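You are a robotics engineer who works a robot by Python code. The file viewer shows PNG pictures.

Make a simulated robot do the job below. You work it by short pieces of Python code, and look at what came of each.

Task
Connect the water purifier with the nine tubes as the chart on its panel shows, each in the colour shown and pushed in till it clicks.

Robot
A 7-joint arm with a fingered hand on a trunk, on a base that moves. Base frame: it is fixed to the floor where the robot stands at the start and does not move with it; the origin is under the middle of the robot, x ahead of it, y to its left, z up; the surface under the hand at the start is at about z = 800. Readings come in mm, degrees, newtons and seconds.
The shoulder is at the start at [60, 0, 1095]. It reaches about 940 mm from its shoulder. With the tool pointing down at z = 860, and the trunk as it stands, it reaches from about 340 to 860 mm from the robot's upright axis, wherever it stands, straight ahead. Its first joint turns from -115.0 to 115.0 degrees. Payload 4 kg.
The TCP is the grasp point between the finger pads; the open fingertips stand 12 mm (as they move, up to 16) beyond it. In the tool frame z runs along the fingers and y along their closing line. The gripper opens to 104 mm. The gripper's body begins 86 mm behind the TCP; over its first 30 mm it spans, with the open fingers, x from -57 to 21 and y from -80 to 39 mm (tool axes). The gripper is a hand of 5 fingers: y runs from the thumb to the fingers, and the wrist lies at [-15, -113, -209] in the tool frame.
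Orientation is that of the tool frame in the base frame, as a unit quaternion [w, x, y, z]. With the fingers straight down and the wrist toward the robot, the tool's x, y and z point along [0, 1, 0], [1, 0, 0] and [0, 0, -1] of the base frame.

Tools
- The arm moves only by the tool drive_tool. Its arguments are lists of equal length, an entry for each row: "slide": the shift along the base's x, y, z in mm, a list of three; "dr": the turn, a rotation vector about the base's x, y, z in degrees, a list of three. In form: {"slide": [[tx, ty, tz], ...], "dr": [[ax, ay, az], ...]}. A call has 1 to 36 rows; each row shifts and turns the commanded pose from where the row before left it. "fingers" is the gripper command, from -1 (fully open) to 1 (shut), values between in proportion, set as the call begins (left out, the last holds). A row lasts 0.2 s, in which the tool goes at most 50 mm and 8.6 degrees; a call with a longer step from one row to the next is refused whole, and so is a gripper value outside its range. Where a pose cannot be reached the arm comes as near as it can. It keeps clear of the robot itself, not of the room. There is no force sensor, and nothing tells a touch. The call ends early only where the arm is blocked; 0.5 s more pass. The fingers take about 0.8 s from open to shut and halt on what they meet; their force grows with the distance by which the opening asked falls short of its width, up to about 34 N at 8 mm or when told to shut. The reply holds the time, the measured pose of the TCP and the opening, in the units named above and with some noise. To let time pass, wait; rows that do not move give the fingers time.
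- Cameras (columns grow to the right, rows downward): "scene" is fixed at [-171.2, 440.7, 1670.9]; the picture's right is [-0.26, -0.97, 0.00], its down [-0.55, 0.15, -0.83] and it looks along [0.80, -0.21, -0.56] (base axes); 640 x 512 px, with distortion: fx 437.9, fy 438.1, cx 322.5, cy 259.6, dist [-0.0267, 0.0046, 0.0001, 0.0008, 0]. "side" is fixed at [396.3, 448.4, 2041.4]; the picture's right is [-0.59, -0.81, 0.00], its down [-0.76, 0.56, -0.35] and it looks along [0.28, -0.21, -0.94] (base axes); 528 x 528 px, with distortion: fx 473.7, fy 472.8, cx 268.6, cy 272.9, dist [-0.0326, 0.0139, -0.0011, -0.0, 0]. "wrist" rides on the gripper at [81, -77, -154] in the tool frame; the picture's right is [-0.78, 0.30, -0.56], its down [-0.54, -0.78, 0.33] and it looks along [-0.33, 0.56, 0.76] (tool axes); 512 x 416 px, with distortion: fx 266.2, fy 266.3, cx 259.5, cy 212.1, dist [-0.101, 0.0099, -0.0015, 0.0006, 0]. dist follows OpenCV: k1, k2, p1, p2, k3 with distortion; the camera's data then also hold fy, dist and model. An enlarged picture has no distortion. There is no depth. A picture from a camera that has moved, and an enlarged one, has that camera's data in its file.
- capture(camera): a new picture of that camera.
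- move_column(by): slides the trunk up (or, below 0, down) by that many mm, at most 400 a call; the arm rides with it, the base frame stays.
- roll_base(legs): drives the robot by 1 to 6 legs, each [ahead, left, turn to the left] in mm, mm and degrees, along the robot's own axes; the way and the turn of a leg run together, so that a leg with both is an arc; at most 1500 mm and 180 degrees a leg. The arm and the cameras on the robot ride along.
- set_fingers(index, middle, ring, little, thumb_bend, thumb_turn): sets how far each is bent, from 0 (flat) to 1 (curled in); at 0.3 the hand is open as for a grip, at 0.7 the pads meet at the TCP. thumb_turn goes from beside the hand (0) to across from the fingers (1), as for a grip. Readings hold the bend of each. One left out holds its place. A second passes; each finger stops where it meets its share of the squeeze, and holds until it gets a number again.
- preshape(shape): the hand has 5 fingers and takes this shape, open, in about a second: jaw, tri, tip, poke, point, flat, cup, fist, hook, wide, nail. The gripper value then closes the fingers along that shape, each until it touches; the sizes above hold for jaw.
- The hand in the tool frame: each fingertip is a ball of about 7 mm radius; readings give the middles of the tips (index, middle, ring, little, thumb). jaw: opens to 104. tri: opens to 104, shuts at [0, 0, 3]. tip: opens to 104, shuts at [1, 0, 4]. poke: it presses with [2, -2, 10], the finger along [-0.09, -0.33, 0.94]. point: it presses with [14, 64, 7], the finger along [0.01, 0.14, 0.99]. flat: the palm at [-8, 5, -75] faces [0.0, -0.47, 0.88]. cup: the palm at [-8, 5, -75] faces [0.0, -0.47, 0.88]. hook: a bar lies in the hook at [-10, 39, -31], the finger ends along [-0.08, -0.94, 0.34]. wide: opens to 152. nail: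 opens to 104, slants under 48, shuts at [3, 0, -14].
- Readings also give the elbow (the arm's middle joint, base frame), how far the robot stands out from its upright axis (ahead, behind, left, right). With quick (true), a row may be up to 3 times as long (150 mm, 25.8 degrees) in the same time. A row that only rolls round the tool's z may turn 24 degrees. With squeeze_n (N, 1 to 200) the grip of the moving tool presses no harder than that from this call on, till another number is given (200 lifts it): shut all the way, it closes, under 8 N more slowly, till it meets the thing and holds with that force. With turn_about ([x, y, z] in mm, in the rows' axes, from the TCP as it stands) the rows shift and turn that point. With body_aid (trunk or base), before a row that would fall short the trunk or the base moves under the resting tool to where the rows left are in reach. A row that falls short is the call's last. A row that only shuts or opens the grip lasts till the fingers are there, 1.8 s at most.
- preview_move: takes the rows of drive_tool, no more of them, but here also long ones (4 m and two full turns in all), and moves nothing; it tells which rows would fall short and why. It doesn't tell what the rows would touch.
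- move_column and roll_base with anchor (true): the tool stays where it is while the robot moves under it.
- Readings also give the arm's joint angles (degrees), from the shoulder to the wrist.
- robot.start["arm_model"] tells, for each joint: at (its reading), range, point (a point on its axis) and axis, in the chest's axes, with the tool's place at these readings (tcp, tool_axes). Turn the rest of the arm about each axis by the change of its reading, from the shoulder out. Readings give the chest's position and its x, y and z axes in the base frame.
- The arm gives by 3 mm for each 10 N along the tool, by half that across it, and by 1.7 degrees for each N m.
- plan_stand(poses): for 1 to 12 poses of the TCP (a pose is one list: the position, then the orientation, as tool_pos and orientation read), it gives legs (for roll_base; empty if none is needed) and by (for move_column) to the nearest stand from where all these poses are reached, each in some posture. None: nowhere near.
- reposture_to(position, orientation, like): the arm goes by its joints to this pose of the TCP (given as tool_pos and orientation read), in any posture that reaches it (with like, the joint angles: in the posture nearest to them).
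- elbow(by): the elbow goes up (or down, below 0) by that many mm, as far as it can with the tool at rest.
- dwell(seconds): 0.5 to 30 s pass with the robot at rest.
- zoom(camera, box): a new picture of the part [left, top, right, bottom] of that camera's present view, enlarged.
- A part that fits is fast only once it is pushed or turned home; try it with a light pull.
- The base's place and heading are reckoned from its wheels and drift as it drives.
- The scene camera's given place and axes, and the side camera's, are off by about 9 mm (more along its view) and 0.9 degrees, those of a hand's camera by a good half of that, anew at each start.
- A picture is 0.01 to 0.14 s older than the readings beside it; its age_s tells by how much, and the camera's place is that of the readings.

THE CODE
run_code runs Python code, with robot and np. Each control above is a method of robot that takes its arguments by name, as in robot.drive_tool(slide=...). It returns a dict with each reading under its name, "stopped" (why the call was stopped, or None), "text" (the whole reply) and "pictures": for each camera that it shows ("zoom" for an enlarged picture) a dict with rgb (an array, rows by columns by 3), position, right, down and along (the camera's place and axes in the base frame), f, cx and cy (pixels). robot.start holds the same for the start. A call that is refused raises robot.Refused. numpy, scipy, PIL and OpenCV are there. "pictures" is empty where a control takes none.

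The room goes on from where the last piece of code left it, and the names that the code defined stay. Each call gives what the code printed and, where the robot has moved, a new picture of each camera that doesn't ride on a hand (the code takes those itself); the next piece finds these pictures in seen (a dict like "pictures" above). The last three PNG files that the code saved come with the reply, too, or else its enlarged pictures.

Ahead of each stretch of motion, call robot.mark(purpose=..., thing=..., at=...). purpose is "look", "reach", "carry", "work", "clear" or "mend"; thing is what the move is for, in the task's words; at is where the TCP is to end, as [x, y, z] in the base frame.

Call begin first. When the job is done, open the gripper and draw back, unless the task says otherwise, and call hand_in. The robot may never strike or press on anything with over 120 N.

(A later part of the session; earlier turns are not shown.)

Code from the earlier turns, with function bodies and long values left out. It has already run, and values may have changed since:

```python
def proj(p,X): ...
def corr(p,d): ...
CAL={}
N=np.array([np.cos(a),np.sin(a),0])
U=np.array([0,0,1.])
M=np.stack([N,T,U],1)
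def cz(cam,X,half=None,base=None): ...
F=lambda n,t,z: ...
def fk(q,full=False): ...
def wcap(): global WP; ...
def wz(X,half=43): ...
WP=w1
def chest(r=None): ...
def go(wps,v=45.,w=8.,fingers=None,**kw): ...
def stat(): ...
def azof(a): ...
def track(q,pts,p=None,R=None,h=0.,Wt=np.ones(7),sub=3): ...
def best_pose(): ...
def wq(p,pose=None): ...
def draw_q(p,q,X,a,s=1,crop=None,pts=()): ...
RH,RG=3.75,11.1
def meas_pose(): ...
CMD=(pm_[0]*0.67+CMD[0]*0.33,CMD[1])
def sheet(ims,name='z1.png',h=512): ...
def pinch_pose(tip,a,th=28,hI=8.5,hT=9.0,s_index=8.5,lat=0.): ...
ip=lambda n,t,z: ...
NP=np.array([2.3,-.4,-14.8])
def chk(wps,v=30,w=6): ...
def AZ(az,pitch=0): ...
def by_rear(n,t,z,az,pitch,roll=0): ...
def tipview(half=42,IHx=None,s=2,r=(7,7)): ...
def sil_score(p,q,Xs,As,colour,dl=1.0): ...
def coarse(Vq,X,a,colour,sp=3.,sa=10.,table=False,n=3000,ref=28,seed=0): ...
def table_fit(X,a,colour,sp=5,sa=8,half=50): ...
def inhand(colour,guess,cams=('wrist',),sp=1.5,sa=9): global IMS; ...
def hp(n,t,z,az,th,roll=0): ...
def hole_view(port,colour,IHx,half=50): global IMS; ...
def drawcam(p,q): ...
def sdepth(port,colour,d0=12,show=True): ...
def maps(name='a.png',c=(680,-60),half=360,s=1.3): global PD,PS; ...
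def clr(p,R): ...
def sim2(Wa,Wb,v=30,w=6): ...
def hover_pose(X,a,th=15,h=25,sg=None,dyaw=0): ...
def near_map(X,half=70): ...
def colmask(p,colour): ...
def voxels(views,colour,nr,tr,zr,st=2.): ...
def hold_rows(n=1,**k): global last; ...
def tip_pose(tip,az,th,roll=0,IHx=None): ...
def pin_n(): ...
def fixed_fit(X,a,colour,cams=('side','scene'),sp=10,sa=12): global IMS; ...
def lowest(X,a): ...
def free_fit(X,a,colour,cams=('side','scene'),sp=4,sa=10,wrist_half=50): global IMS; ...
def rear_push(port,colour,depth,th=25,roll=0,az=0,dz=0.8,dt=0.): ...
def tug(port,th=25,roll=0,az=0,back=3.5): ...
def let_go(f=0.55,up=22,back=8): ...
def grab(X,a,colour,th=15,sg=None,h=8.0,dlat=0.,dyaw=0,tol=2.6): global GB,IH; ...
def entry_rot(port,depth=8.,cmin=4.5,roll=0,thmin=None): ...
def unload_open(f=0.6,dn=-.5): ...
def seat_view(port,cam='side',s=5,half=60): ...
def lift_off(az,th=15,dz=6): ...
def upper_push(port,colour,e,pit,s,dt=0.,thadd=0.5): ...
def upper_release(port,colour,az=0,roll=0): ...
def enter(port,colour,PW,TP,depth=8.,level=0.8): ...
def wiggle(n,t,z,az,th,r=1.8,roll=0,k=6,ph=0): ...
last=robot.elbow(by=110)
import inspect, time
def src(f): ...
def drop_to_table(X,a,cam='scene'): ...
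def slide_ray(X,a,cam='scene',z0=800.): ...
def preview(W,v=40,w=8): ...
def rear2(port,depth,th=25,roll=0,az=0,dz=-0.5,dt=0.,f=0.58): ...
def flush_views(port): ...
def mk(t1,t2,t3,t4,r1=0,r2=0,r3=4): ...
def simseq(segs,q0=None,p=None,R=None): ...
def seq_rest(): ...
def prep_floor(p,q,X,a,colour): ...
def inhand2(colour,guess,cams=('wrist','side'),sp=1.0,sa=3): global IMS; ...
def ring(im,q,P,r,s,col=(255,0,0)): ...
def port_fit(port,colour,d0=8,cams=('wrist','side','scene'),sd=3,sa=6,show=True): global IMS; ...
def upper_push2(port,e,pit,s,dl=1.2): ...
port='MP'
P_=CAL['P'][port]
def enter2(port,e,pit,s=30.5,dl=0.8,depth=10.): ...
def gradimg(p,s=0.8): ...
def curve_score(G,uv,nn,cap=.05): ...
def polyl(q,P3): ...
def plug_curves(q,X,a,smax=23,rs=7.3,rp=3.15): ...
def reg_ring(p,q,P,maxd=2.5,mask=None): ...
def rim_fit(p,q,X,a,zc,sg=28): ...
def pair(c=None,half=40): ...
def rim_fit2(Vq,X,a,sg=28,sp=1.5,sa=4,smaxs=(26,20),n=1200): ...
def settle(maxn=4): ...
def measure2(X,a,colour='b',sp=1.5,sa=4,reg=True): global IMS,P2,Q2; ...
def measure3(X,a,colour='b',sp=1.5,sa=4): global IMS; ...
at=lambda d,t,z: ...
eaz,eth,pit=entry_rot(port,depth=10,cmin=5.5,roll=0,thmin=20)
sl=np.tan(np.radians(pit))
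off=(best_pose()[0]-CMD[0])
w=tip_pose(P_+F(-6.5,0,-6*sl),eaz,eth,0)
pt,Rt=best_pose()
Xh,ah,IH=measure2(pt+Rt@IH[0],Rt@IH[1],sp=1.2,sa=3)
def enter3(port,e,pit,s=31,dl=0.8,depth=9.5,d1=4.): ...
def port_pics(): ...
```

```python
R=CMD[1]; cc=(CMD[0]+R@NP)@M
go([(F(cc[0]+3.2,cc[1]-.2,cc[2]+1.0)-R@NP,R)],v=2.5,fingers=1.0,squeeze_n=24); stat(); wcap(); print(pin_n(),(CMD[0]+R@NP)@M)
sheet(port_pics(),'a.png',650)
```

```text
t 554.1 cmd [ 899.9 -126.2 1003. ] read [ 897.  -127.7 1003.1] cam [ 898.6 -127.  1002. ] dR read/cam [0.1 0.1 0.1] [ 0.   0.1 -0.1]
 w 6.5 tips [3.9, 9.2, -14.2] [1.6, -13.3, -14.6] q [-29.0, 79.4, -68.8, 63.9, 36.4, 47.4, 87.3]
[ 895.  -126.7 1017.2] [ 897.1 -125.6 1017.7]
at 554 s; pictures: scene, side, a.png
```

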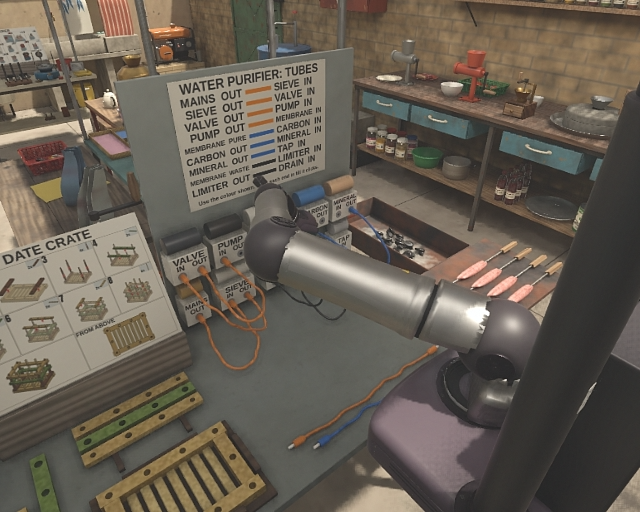

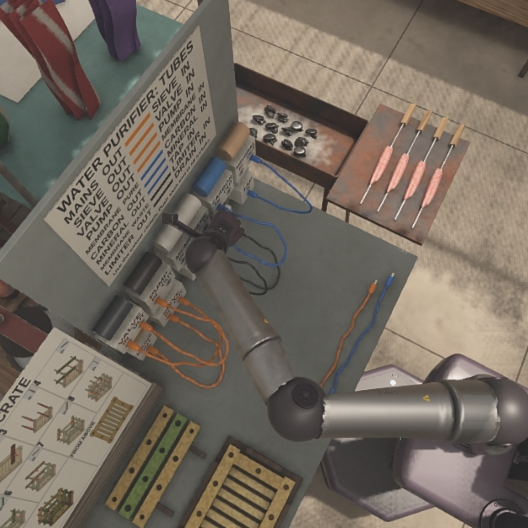

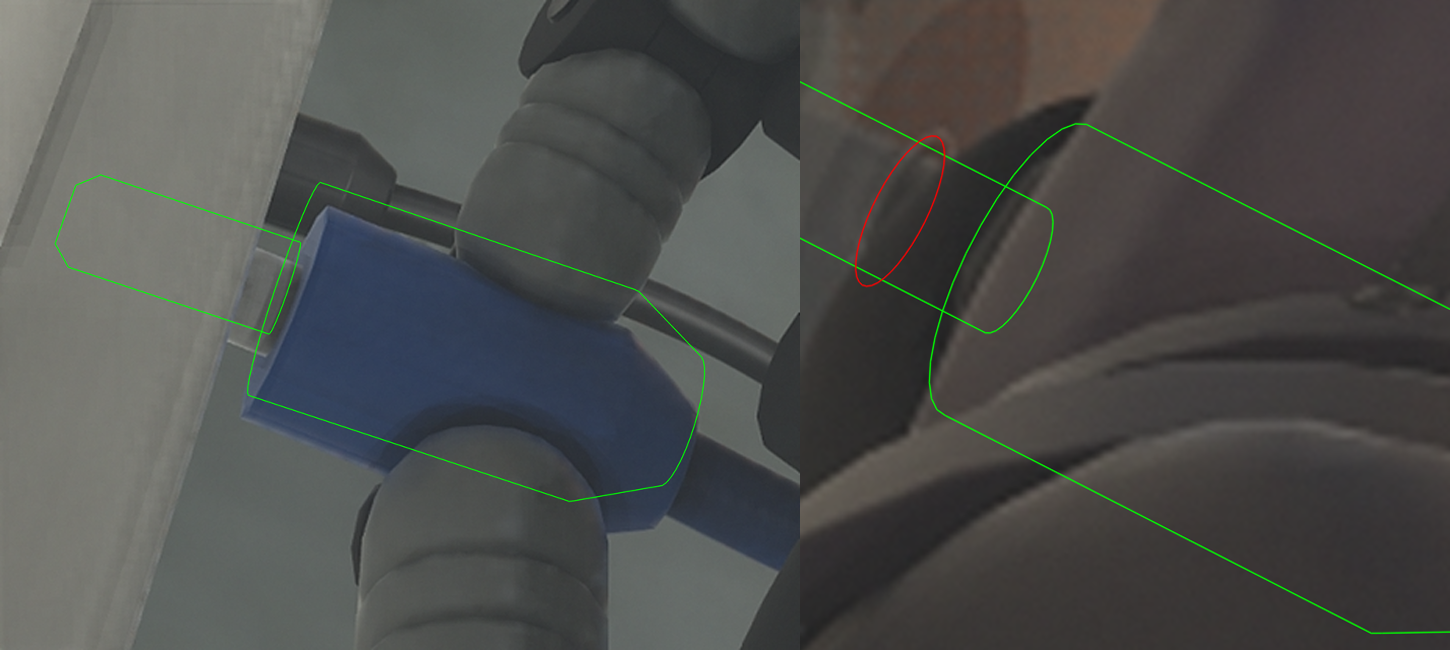

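```python
def slide_back(port,depth,th=24,roll=0,az=0,dz=-0.4,dt=0.,f=0.59):
    Pt=CAL['P'][port]@M; c=pin_n(); R=CMD[1]; cc=(CMD[0]+R@NP)@M
    go([(F(c[0]-.3,cc[1]-.5,cc[2]-.5)-R@NP,R)],v=6,fingers=f)
    go([hp(Pt[0]+depth-47.3,Pt[1]+dt,Pt[2]+dz,az,th,roll)],v=9,w=4); stat(); wcap(); print(pin_n())
def press_home(port,th=24,roll=0,az=0,dz=-1.0,dt=0.):
    Pt=CAL['P'][port]@M
    hold_rows(fingers=1.0,squeeze_n=25); stat()
    go([hp(Pt[0]-27.2,Pt[1]+dt,Pt[2]+dz,az,th,roll)],v=4); stat(); print('pinch',pin_n()); wcap()
    return flush_views(port)
slide_back(port,8.3,roll=3,dt=0.6)
p=wz(P_-28*N,48); i0=draw_q(p,wq(p,best_pose()),P_+8*N,N); p2=cz('side',P_-22*N); i1=draw_q(p2,corr(p2,CAL['side']),P_+8*N,N,4,(P_-22*N,85))
sheet([i0,i1],'a.png',600)
```

```text
t 556.1 cmd [ 883.7 -126.3 1000.5] read [ 883.2 -126.   999.8] cam [ 884.3 -125.2 1000.4] dR read/cam [ 0.2 -0.3  0.1] [ 0.1 -0.1  0.1]
 w 23.8 tips [3.0, 17.1, -13.0] [2.6, -20.8, -14.3] q [-30.7, 74.1, -63.8, 74.7, 40.3, 35.0, 79.1]
[ 879.8 -126.  1014.5]
at 556 s; pictures: scene, side, a.png
```

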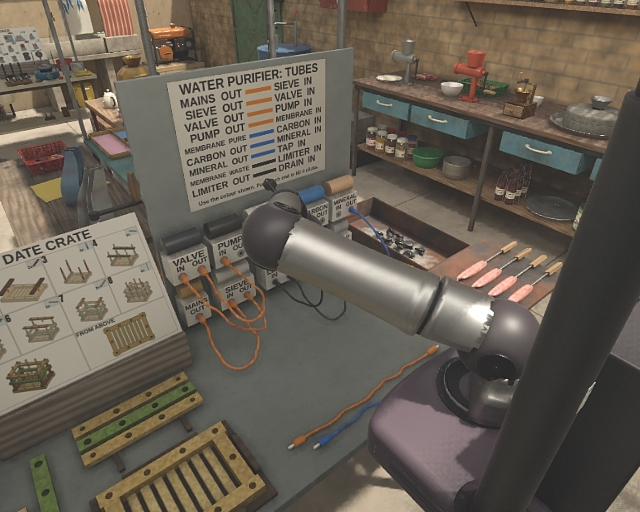

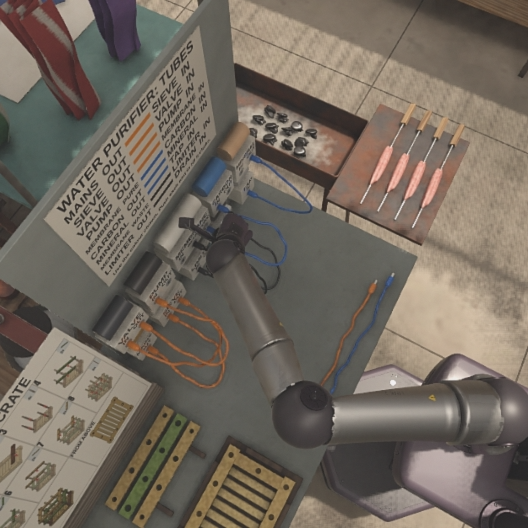

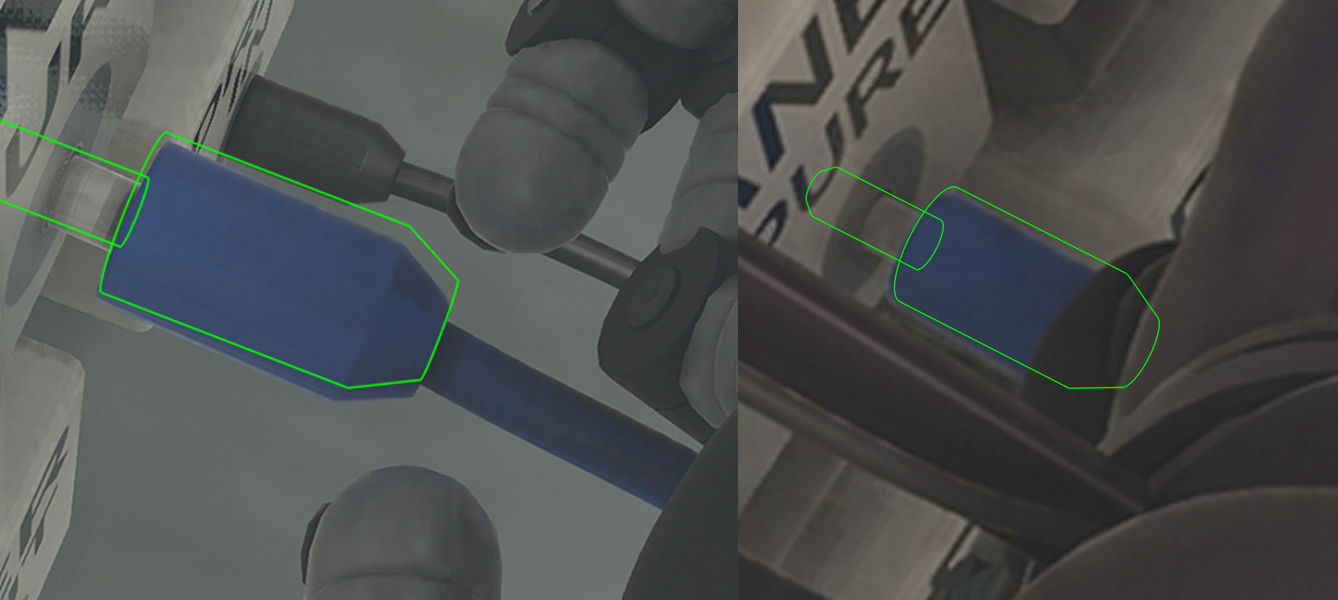

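```python
ims=press_home(port,roll=3,dz=-1.2,dt=0.2)
sheet(ims[:2],'a.png',550)
```

```text
t 558.2 cmd [ 883.7 -126.3 1000.5] read [ 882.1 -126.6 1000.7] cam [ 883.6 -127.7  999.9] dR read/cam [ 0.2 -0.1  0.1] [0.1 0.1 0. ]
 w 0.6 tips [4.6, 5.0, -13.9] [1.5, -10.1, -16.0] q [-30.8, 74.1, -63.7, 74.8, 40.2, 34.9, 79.0]
t 559.4 cmd [ 895.5 -126.7  999.7] read [ 890.2 -128.7  998.7] cam [ 890.3 -128.   998.7] dR read/cam [0.2 0.1 0.1] [ 0.2  0.1 -0.1]
 w 0.0 tips [4.6, 5.0, -13.9] [1.5, -10.1, -16.0] q [-29.6, 75.1, -63.9, 72.3, 39.9, 36.2, 79.9]
pinch [ 886.4 -128.8 1013.2]
at 559 s; pictures: scene, side, a.png
```

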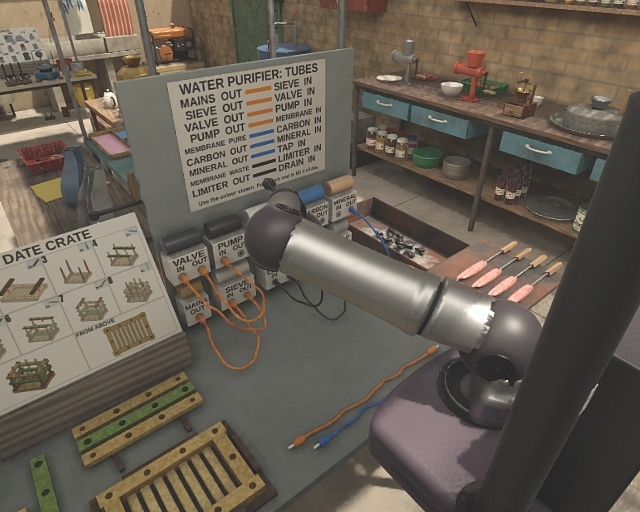

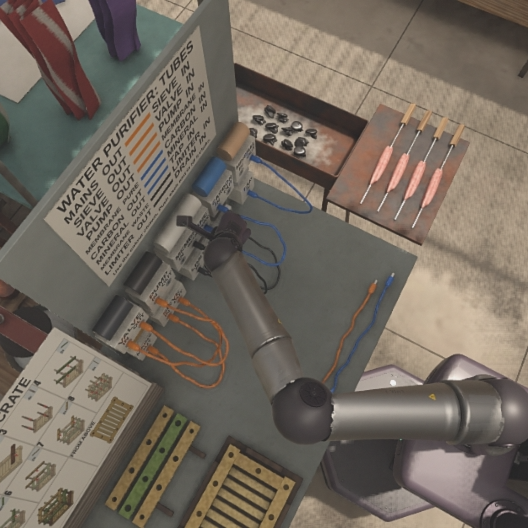

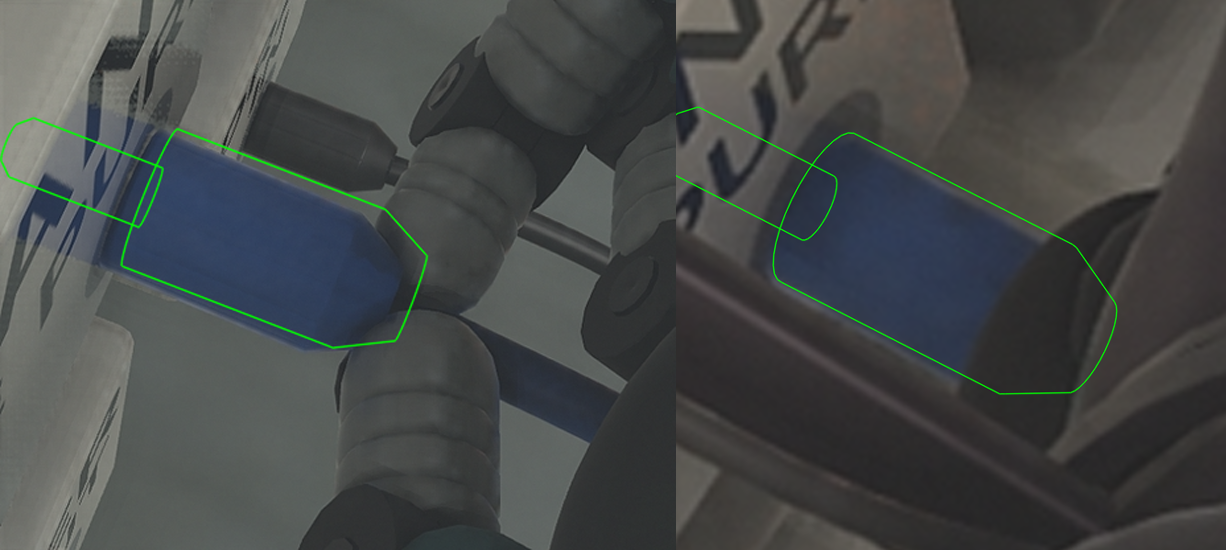

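```python
tug(port); wcap(); ims=flush_views(port)[:2]
XB,aB=fixed_fit(F(489,-290,807.6),AZ(-91),'o',cams=('scene','side'),sp=4,sa=6)
c=pin_n(); g=(XB-32*aB)@M; az=azof(aB)
W=[hp(c[0]-9,c[1],c[2]+26,0,24,3),hp(830,-134,1064,-10,23),hp(730,-165,1062,-35,20),hp(600,-220,990,-66,17),hp(g[0]+9,g[1]+3,885,az+3,16),hover_pose(XB,aB,16,30,32)]
Q=chk(W,40,8); print(Q[::3]); r=preview(W+[hover_pose(XB,aB,17,8,32)],40,8)
sheet(ims+IMS,'a.png',420)
```

```text
t 560.5 cmd [ 885.8 -126.7  999.7] read [ 887.5 -127.9 1000.1] cam [ 888.4 -126.9 1001.4] dR read/cam [ 0.2 -0.3  0.2] [ 0.2 -0.1 -0. ]
 w 0.0 tips [3.7, 5.1, -12.7] [2.1, -10.1, -14.4] q [-30.2, 74.3, -63.7, 73.8, 40.0, 35.1, 79.3]
pulled [-2.4  1.   2. ]
plug [ 490.2 -289.9  807.7] az -90.6 [(46, 48), (48, 50)] score 62
clearance {'cam': 61, 'wrist': 124, 'flange': 66, 'thumb': 42} Traceback (most recent call last):
  File "code96", line 21, in chk
    print('clearance',{k:round(min(c[k] for c in C)) for k in C[0]},end=' '); return sim(wps,v,w)
                                                                                     ~~~^^^^^^^^^
  File "code34", line 6, in sim
    Q=track(last['joint angles'],path_rows(wps,v,w)); print('end q',Q[-1].round(),'min|J6|',np.abs(Q[:,5]).min().round(),'margin',np.minimum(Q-RNG[:,0],RNG[:,1]-Q).min(0).round(),'maxstep',np.abs(np.diff(Q,axis=0)).max().round() if len(Q)>1 else 0); return Q
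  File "code27", line 5, in track
    pp,RR=fk(q); pp=c+Rc@pp; RR=Rc@RR
          ~~^^^
  File "code9", line 14, in fk
    Ri=rodr(JA[i],np.radians(q[i]-q0[i])); p=p+R@(JP[i]-Ri@JP[i]); R=R@Ri
                                  ~~^^^
KeyError: 0
at 560 s; pictures: scene, side, 1655_zoom.png, 1656_zoom.png, 1657_zoom.png
```

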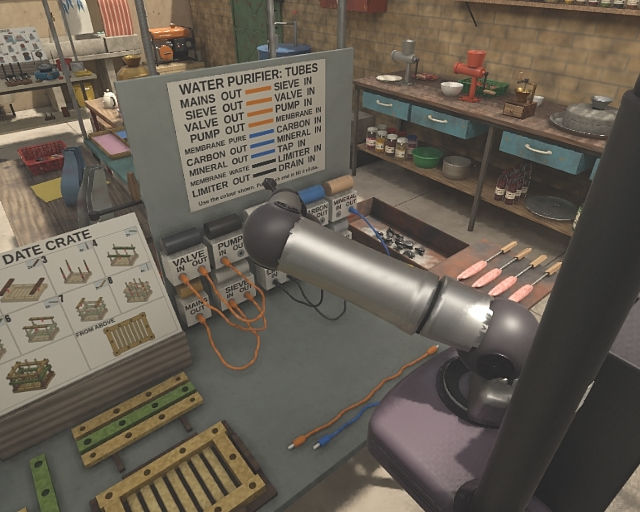

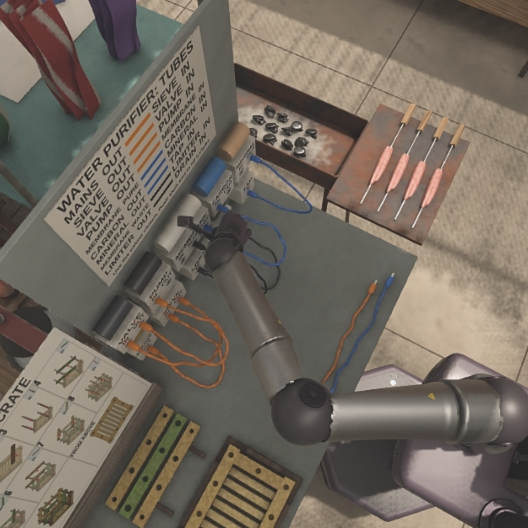

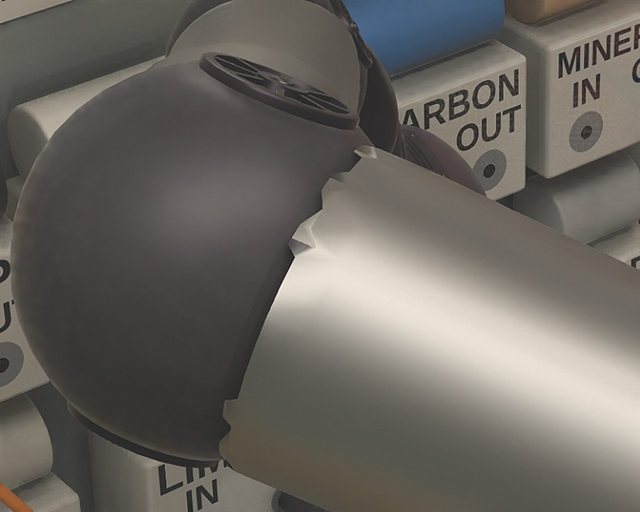

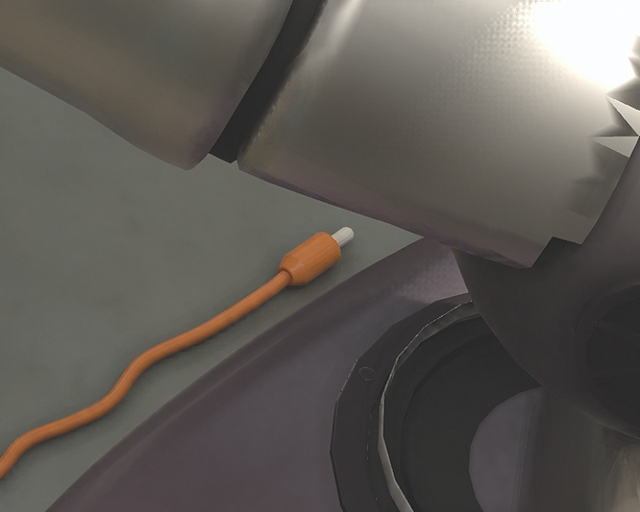

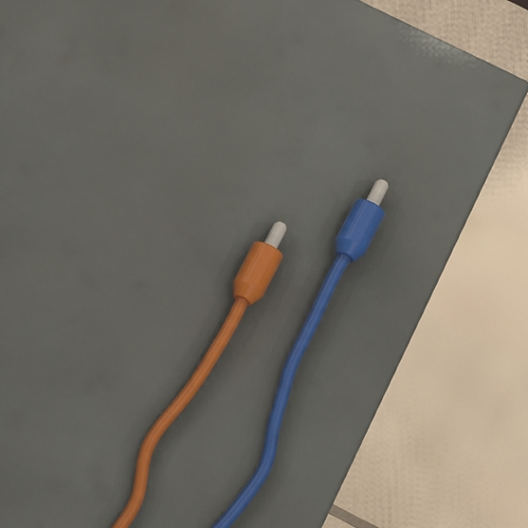

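```python
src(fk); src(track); am=robot.start['arm_model']; print(am if len(str(am))<1500 else str(am)[:1500])
import types
used=set()
for k,v in list(globals().items()):
    if isinstance(v,types.FunctionType) and v.__globals__ is globals():
        def names(co):
            import dis
            s={i.argval for i in dis.get_instructions(co) if i.opname=='LOAD_GLOBAL'}
            for cc_ in co.co_consts:
                if isinstance(cc_,types.CodeType): s|=names(cc_)
            return s
        for nme in names(v.__code__):
            if nme in globals() and not callable(globals()[nme]) and not isinstance(globals()[nme],types.ModuleType): used.add((nme,k))
dd={}
for n_,k in used: dd.setdefault(n_,[]).append(k)
print({k:(v if len(v)<5 else len(v)) for k,v in dd.items()})
```

```text
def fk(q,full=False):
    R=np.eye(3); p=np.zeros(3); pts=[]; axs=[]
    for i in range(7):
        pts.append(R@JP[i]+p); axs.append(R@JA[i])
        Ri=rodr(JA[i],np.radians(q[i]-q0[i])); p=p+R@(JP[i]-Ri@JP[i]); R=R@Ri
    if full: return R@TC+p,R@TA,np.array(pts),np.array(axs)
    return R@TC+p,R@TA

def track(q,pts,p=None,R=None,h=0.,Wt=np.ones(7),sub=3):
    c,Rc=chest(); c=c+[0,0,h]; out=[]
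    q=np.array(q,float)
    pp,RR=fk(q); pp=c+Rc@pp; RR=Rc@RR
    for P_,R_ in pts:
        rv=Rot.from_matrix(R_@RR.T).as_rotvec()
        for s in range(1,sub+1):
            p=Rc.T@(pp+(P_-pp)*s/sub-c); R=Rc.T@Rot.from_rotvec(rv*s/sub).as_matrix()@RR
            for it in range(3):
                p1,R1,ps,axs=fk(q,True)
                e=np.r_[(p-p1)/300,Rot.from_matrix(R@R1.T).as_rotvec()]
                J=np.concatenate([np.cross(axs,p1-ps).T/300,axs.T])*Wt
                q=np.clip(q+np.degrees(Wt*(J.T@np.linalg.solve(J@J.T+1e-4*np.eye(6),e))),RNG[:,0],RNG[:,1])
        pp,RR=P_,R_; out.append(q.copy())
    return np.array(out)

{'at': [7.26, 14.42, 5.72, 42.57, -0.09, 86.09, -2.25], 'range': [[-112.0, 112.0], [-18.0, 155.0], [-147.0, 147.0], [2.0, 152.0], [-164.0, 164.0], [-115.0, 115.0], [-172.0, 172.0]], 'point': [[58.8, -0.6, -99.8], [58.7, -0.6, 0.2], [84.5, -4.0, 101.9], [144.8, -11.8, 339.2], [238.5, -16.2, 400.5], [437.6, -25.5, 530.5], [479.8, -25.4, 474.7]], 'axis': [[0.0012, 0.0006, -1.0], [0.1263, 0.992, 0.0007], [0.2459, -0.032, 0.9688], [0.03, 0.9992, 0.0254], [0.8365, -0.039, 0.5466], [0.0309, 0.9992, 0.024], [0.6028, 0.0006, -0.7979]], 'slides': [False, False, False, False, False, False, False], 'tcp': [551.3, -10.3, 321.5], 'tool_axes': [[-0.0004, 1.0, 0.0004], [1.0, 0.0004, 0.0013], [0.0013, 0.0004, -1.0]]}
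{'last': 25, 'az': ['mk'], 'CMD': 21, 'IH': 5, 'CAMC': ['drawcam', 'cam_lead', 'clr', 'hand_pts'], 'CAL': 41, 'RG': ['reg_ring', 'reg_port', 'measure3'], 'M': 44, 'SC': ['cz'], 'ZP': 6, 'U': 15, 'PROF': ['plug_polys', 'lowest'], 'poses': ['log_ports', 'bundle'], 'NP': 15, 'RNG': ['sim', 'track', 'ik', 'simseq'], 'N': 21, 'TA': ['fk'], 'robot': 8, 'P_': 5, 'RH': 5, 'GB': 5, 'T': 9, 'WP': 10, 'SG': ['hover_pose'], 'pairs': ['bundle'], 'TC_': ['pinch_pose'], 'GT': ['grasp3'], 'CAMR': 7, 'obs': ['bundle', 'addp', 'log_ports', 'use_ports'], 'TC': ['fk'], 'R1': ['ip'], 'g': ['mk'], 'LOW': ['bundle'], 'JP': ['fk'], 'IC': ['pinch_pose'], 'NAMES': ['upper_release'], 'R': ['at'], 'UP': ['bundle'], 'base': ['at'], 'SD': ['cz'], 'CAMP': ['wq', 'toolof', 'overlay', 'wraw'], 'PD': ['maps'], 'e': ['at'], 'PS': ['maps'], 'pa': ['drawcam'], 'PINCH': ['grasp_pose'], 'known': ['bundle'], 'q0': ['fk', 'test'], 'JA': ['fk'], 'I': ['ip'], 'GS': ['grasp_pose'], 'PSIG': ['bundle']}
at 560 s; pictures: none, as the robot has not moved
```

```python
q0=np.array(am['at'],float)
cq,Rq=chest(); pp,RR=fk(np.array(last['joint angles'])); print(cq+Rq@pp,last['tool_pos'])
Q=chk(W,40,8); print(Q[::3]); r=preview(W+[hover_pose(XB,aB,17,8,32)],40,8)
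sheet(ims,'a.png',420)
```

```text
[ 859.8  261.2 1001.7] [857.8, 261.2, 1000.1]
clearance {'cam': 61, 'wrist': 124, 'flange': 66, 'thumb': 42} end q [-19.  95. -60.  97.  54.  61. 127.] min|J6| 36.0 margin [ 71.  60.  69.  49. 110.  49.  45.] maxstep 6.0
[[-31.4  72.4 -64.7  75.4  39.2  36.3  78.7]
 [-40.3  73.3 -75.2  85.3  35.3  50.1  93.7]
 [-40.2  75.2 -78.2  92.3  35.1  61.7 105.2]
 [-34.   80.2 -74.3  98.1  39.9  65.6 114.3]
 [-26.2  86.2 -67.5 102.8  47.4  62.8 119.6]
 [-19.3  95.4 -59.9  96.5  54.1  61.3 127.4]]
17 every row is in reach
fingertips at the last pose, as now bent (base frame): [[550.0, -31.0, 807.0], [545.0, -5.0, 848.0], [540.0, 13.0, 849.0], [536.0, 25.0, 850.0], [562.0, -22.0, 809.0]]
at 560 s; pictures: scene, side, a.png
```

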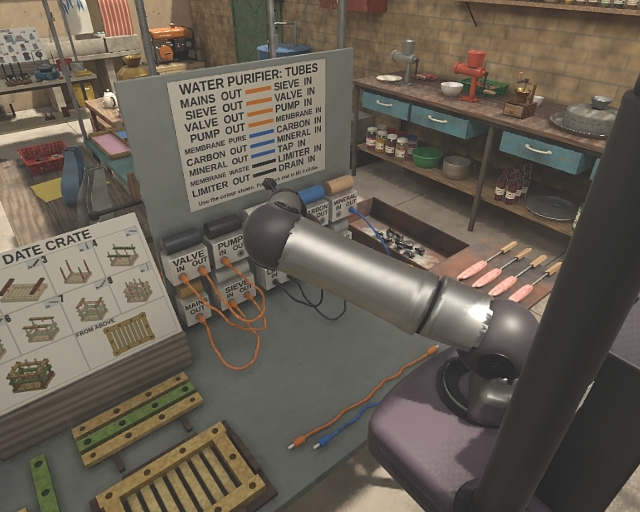

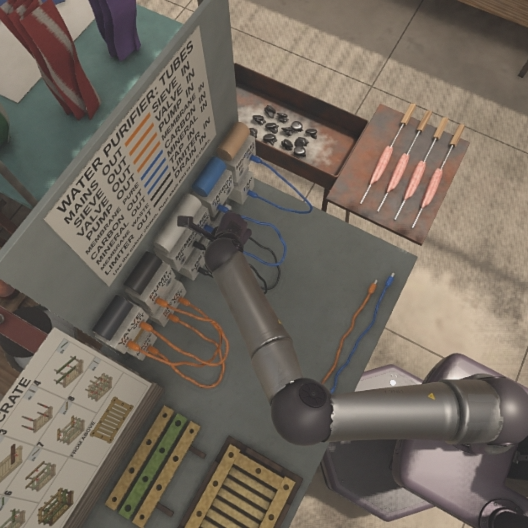

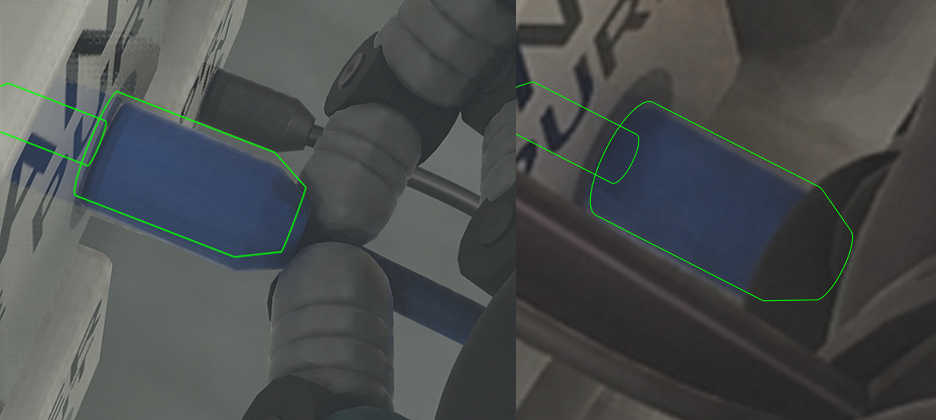

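```python
robot.mark(purpose='clear',thing='blue tube at MEMBRANE PURE',at=list(map(float,W[0][0])))
w0=let_go(f=0.57,up=26,back=9)
robot.mark(purpose='reach',thing='orange tube (PUMP OUT to MEMBRANE IN), right plug',at=list(map(float,hover_pose(XB,aB,17,8,32)[0])))
go([w0]+W[1:],v=40,w=8); stat(); wcap()
X2,a2,img=table_fit(XB,aB,'o',3,5)
im,_=near_map(X2-30*a2,60)
sheet([img,im]+seat_view('MP')[1:],'a.png',480)
print(sdepth('MP','b',14.5)[0],sdepth('CI','b',14.5)[0])
```

```text
t 565.7 cmd [ 490.1 -259.8  815.1] read [ 489.4 -262.1  815.6] cam [ 490.  -260.8  817.4] dR read/cam [-0.2 -0.1  0.1] [-0.2 -0.1 -0. ]
 w 23.4 tips [2.1, 18.5, -13.0] [2.6, -19.6, -15.2] q [-19.4, 95.3, -60.5, 96.6, 54.2, 61.4, 127.2]
plug [ 490.4 -289.6  807.6] az -91.1 [(109, 136)] score 32 was [ 490.2 -289.9  807.6] -90.6
  side depth (array([15.1,  0.1, -0. ]), -0.1, [(38, 40)])
  side depth (array([15.2, -0.2, -0.1]), -0.1, [(37, 39)])
15.085156067748876 15.16570930506951
at 566 s; pictures: scene, side, a.png
```

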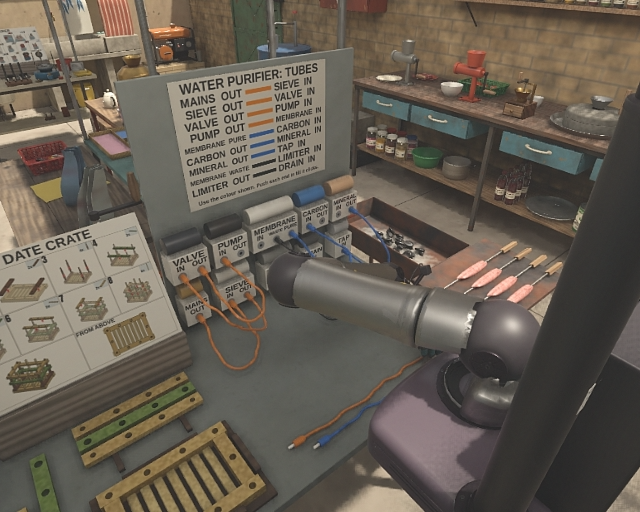

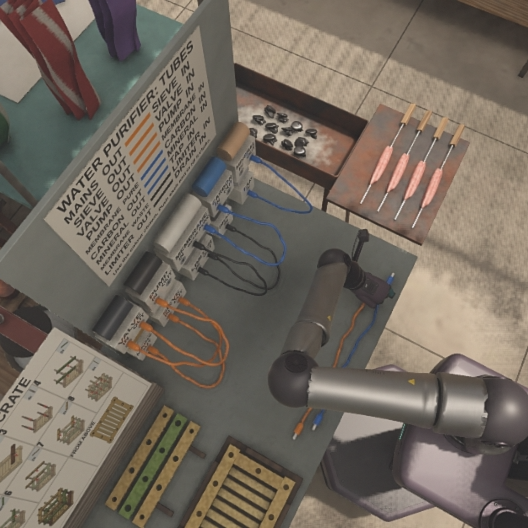

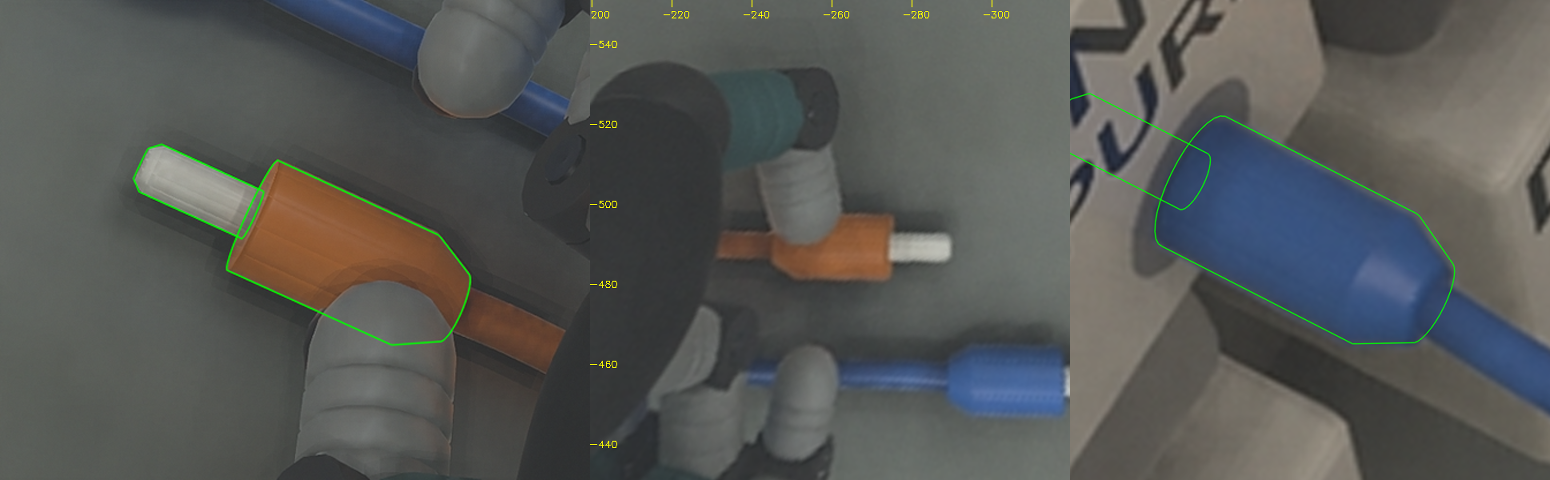

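```python
az=azof(a2); g=(X2-32*a2)@M
r=grab(X2,a2,'o',th=18,sg=32,h=8.2)
port='MI'; P_=CAL['P'][port]; Pt=P_@M
W=[hp(g[0]+10,g[1]+6,845,az+2,21),hp(555,-215,915,-78,29),hp(645,-150,990,-58,34),hp(740,-82,1040,-32,31),hp(822,-38,1030,-10,25),hp(867,Pt[1],1013,0,20)]
Q=chk(W,22,6); print(Q[::5])
sheet(IMS+[WP['rgb']],'a.png',500)
```

```text
down at [ 491.2 -259.3  810.2] tips [2.0, 19.1, -13.7] [2.6, -19.6, -15.2]
t 568.7 cmd [ 490.5 -260.   793.4] read [ 490.4 -261.8  795.8] cam [ 491.5 -260.6  795.7] dR read/cam [-0.1 -0.2 -0. ] [-0.1 -0.2 -0.1]
 w 10.4 tips [2.9, 10.9, -14.0] [2.3, -14.2, -15.7] q [-19.7, 98.0, -59.1, 94.4, 55.0, 60.4, 131.0]
tip [ 491.3 -289.8  807.5] az -90.1 pitch 1.2 | tool tip [31.5 -1.1 -2.9] theta 16.9 psi -1.1 cam lead 37.7 [(118, 141)] score 33
   index [-30.8 -11.4   2.3] thumb [-31.4  13.7   3.8] middle [-53.6   4.   36.7]
clearance {'cam': 58, 'wrist': 113, 'flange': 68, 'thumb': 50} end q [-42.  78. -68.  72.  34.  46.  91.] min|J6| 46.0 margin [ 57.  58.  68.  51. 110.  53.  38.] maxstep 4.0
[[-21.   97.4 -59.7  95.2  54.3  60.8 131.3]
 [-35.8  92.6 -67.7 100.8  47.9  61.7 133.8]
 [-47.3  88.9 -74.2 100.4  42.1  61.2 131.8]
 [-53.7  83.7 -78.4  96.9  37.6  57.7 122.9]
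 [-53.   78.7 -76.   88.5  35.7  50.2 108.1]
 [-42.4  77.5 -68.2  72.4  34.4  46.   90.8]]
at 569 s; pictures: scene, side, a.png
```

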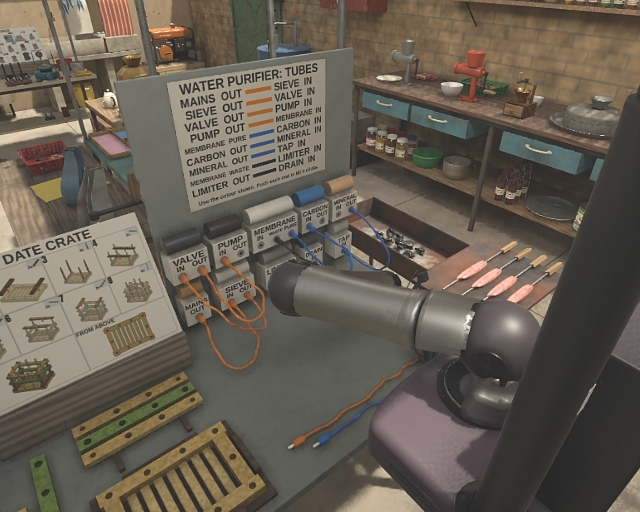

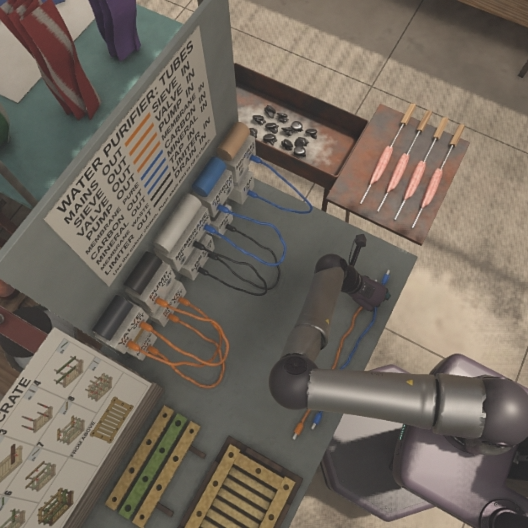

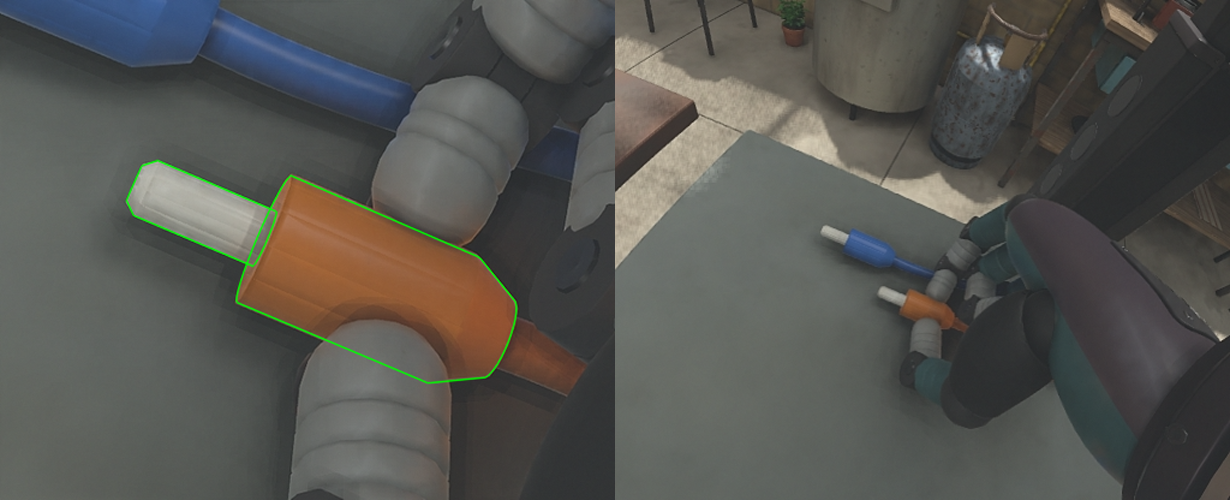

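```python
c0=(CMD[0]+CMD[1]@NP)@M
go([hp(c0[0]+.3,c0[1],c0[2],az,18,-1)],v=4,fingers=0.68)
go([hp(c0[0]+.5,c0[1],807.3,az,18,-4)],v=2,w=2); wcap(); print(pin_n()); stat()
hold_rows(fingers=1.0,squeeze_n=5); stat(); wcap()
R=CMD[1]; ah=AZ(az); GB=np.stack([R.T@ah,R.T@np.cross(U,ah),R.T@U],1); pt,Rt=best_pose()
IH=inhand('o',(Rt.T@(F(491.3,-289.8,807.6)-pt),Rt.T@AZ(-90.3)),cams=('wrist','side'),sp=1.0,sa=3)
sheet(IMS+[WP['rgb']],'a.png',500)
```

```text
[ 491.7 -258.2  809.7]
t 571.0 cmd [ 490.  -259.9  792.6] read [ 489.7 -260.9  795.5] cam [ 490.7 -260.2  794.5] dR read/cam [-0.1 -0.1  0.2] [-0.1 -0.   0. ]
 w 17.6 tips [2.9, 18.0, -13.0] [2.8, -16.0, -14.3] q [-19.4, 99.8, -59.8, 91.0, 51.8, 64.3, 133.2]
t 572.3 cmd [ 490.  -259.9  792.6] read [ 489.  -262.   794.9] cam [ 490.5 -261.6  794.5] dR read/cam [-0.1  0.1  0.1] [-0.   0.1  0. ]
 w 10.2 tips [2.7, 11.5, -14.7] [3.1, -13.7, -15.2] q [-19.4, 99.8, -59.8, 91.1, 51.8, 64.3, 133.1]
tip [ 492.1 -290.4  808.4] az -88.8 pitch 2.3 | tool tip [32.3 -1.7 -4.9] theta 15.6 psi -2.1 cam lead 43.3 [(121, 142), (9, 50)] score 41
   index [-31.6 -12.    2.4] thumb [-30.4  13.2   1.2] middle [-53.1   7.1  35.7]
at 572 s; pictures: scene, side, a.png
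```

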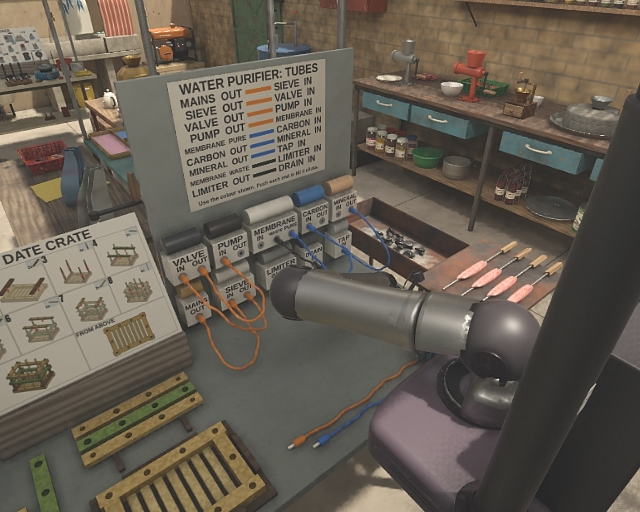

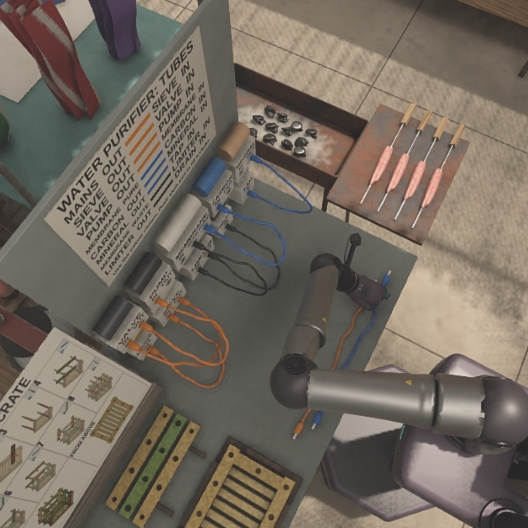

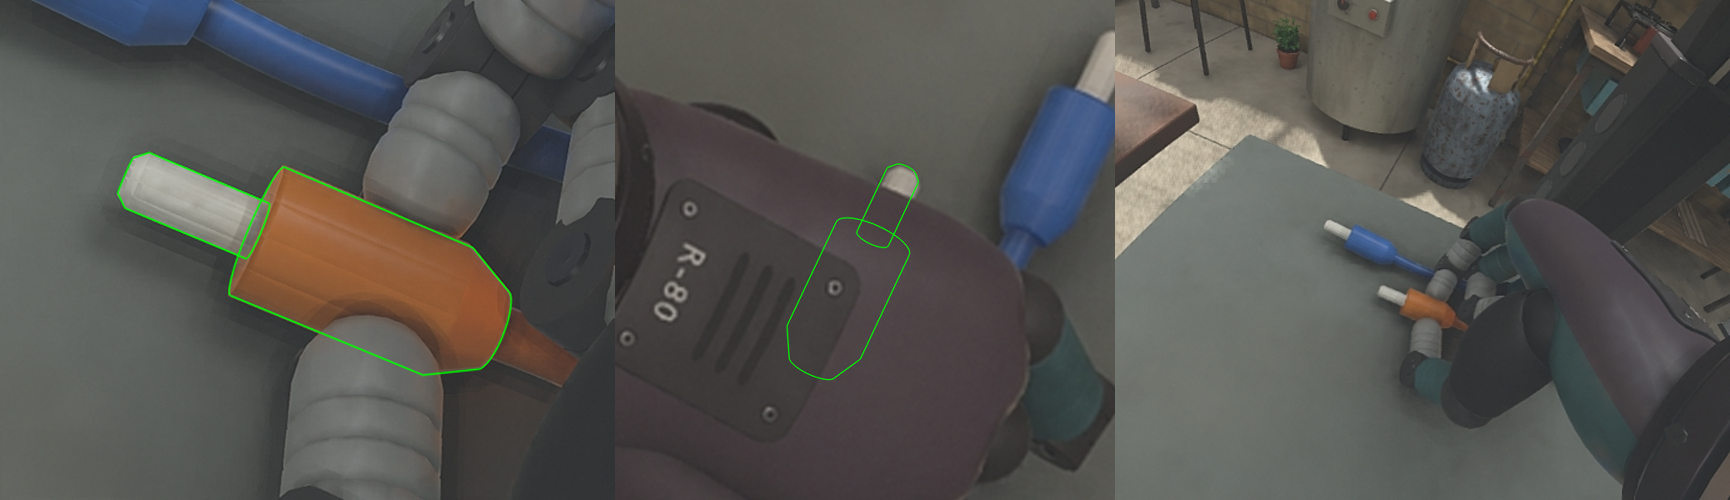

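```python
robot.mark(purpose='carry',thing='orange tube to MEMBRANE IN',at=list(map(float,W[-1][0])))
c0=(CMD[0]+CMD[1]@NP)@M
go([hp(c0[0]+1,c0[1],c0[2]+9,az,18,-3)],v=6,fingers=1.0,squeeze_n=17)
go(W,v=22,w=6,fingers=1.0,squeeze_n=24); stat(); time.sleep(1.0); wcap()
IH=inhand2('o',IH,cams=('wrist','side'),sp=2,sa=9)
sheet(IMS+[WP['rgb']],'a.png',500)
```

```text
t 579.9 cmd [869.9 -27.7 998.3] read [869.2 -28.3 998.3] cam [870.  -27.3 998.3] dR read/cam [ 0.2 -0.1  0. ] [ 0.4 -0.1  0. ]
 w 8.2 tips [2.6, 11.3, -13.4] [2.6, -12.9, -14.6] q [-42.2, 76.6, -67.4, 73.4, 33.9, 45.0, 90.5]
tip [ 898.3  -25.3 1016. ] az 3.0 pitch 8.7 | tool tip [32.9 -2.5 -6.8] theta 11.4 psi -3.0 [(116, 140), (8, 59)] score 28
   index [-31.7 -12.1   1.4] thumb [-30.6  12.1   0.8]
at 580 s; pictures: scene, side, a.png
```

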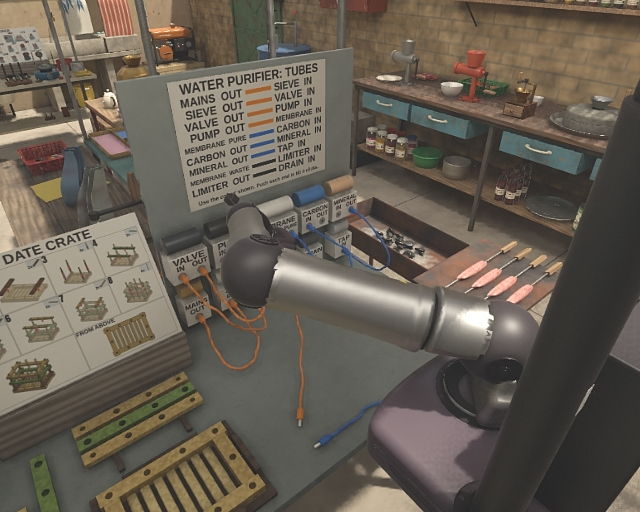

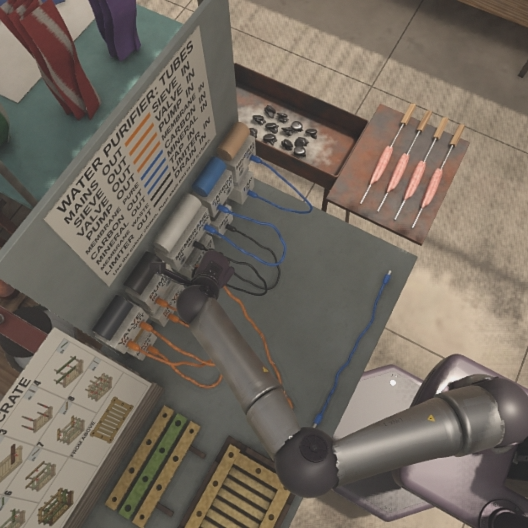

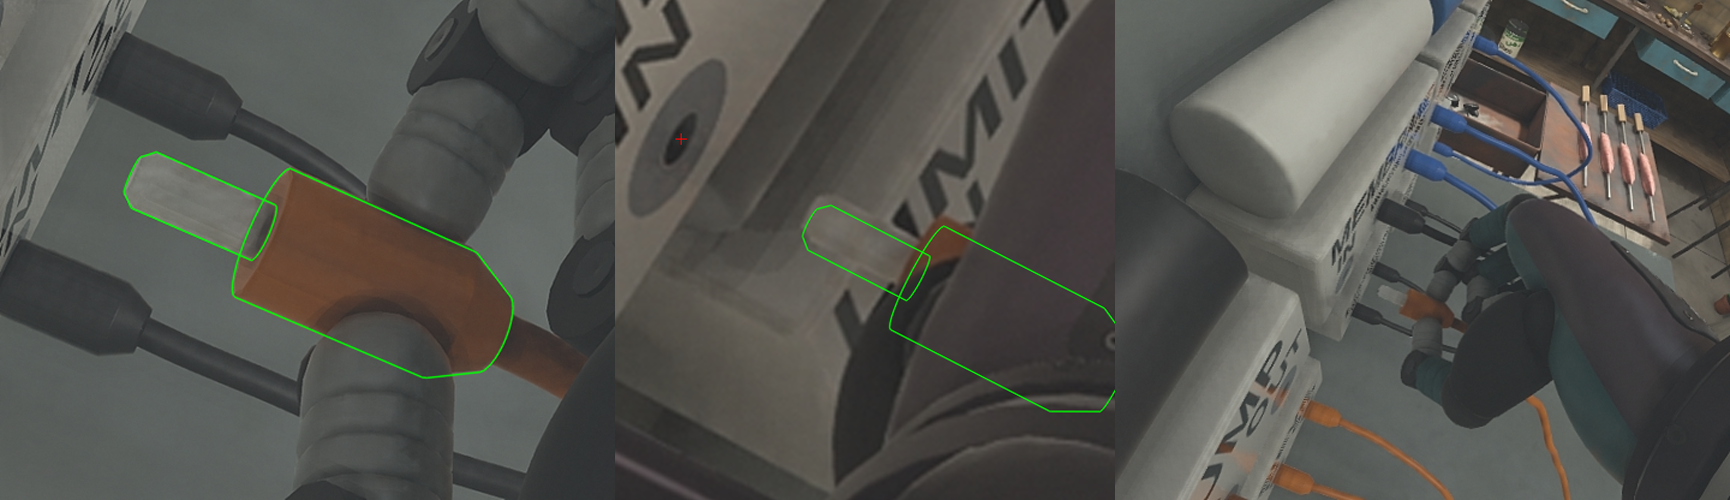

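```python
eaz,eth,pit=entry_rot(port,depth=10,cmin=5.5,roll=0,thmin=18.5); sl=np.tan(np.radians(pit))
w=tip_pose(P_+F(-7.5,1.2,-7*sl-.3),eaz,eth,0); go([w],v=7,w=4); stat(); time.sleep(1.0); wcap(); pt,Rt=best_pose()
Xh,ah,IH=measure2(pt+Rt@IH[0],Rt@IH[1],'o',sp=1.2,sa=3); sheet(IMS,'a.png',700)
```

```text
entry az -3.0 tilt 18.5 plug pitch 7.1 {'cam': 20, 'wrist': 80, 'flange': 32, 'thumb': 16}
t 581.8 cmd [882.1 -27.1 997.3] read [882.  -27.6 996.8] cam [883.2 -27.1 996.9] dR read/cam [ 0.2  0.2 -0. ] [ 0.   0.1 -0.1]
 w 8.1 tips [4.0, 11.2, -13.7] [1.8, -13.3, -15.0] q [-39.5, 78.7, -68.3, 66.3, 32.8, 51.9, 94.4]
tip-port [-7.4  3.3 -1.5] az 4.5 pitch 6.7 [(106, 153), (20, 126)] axis-tips [ 0.2 -0.2 -1.3] s 30.8
at 582 s; pictures: scene, side, a.png
```

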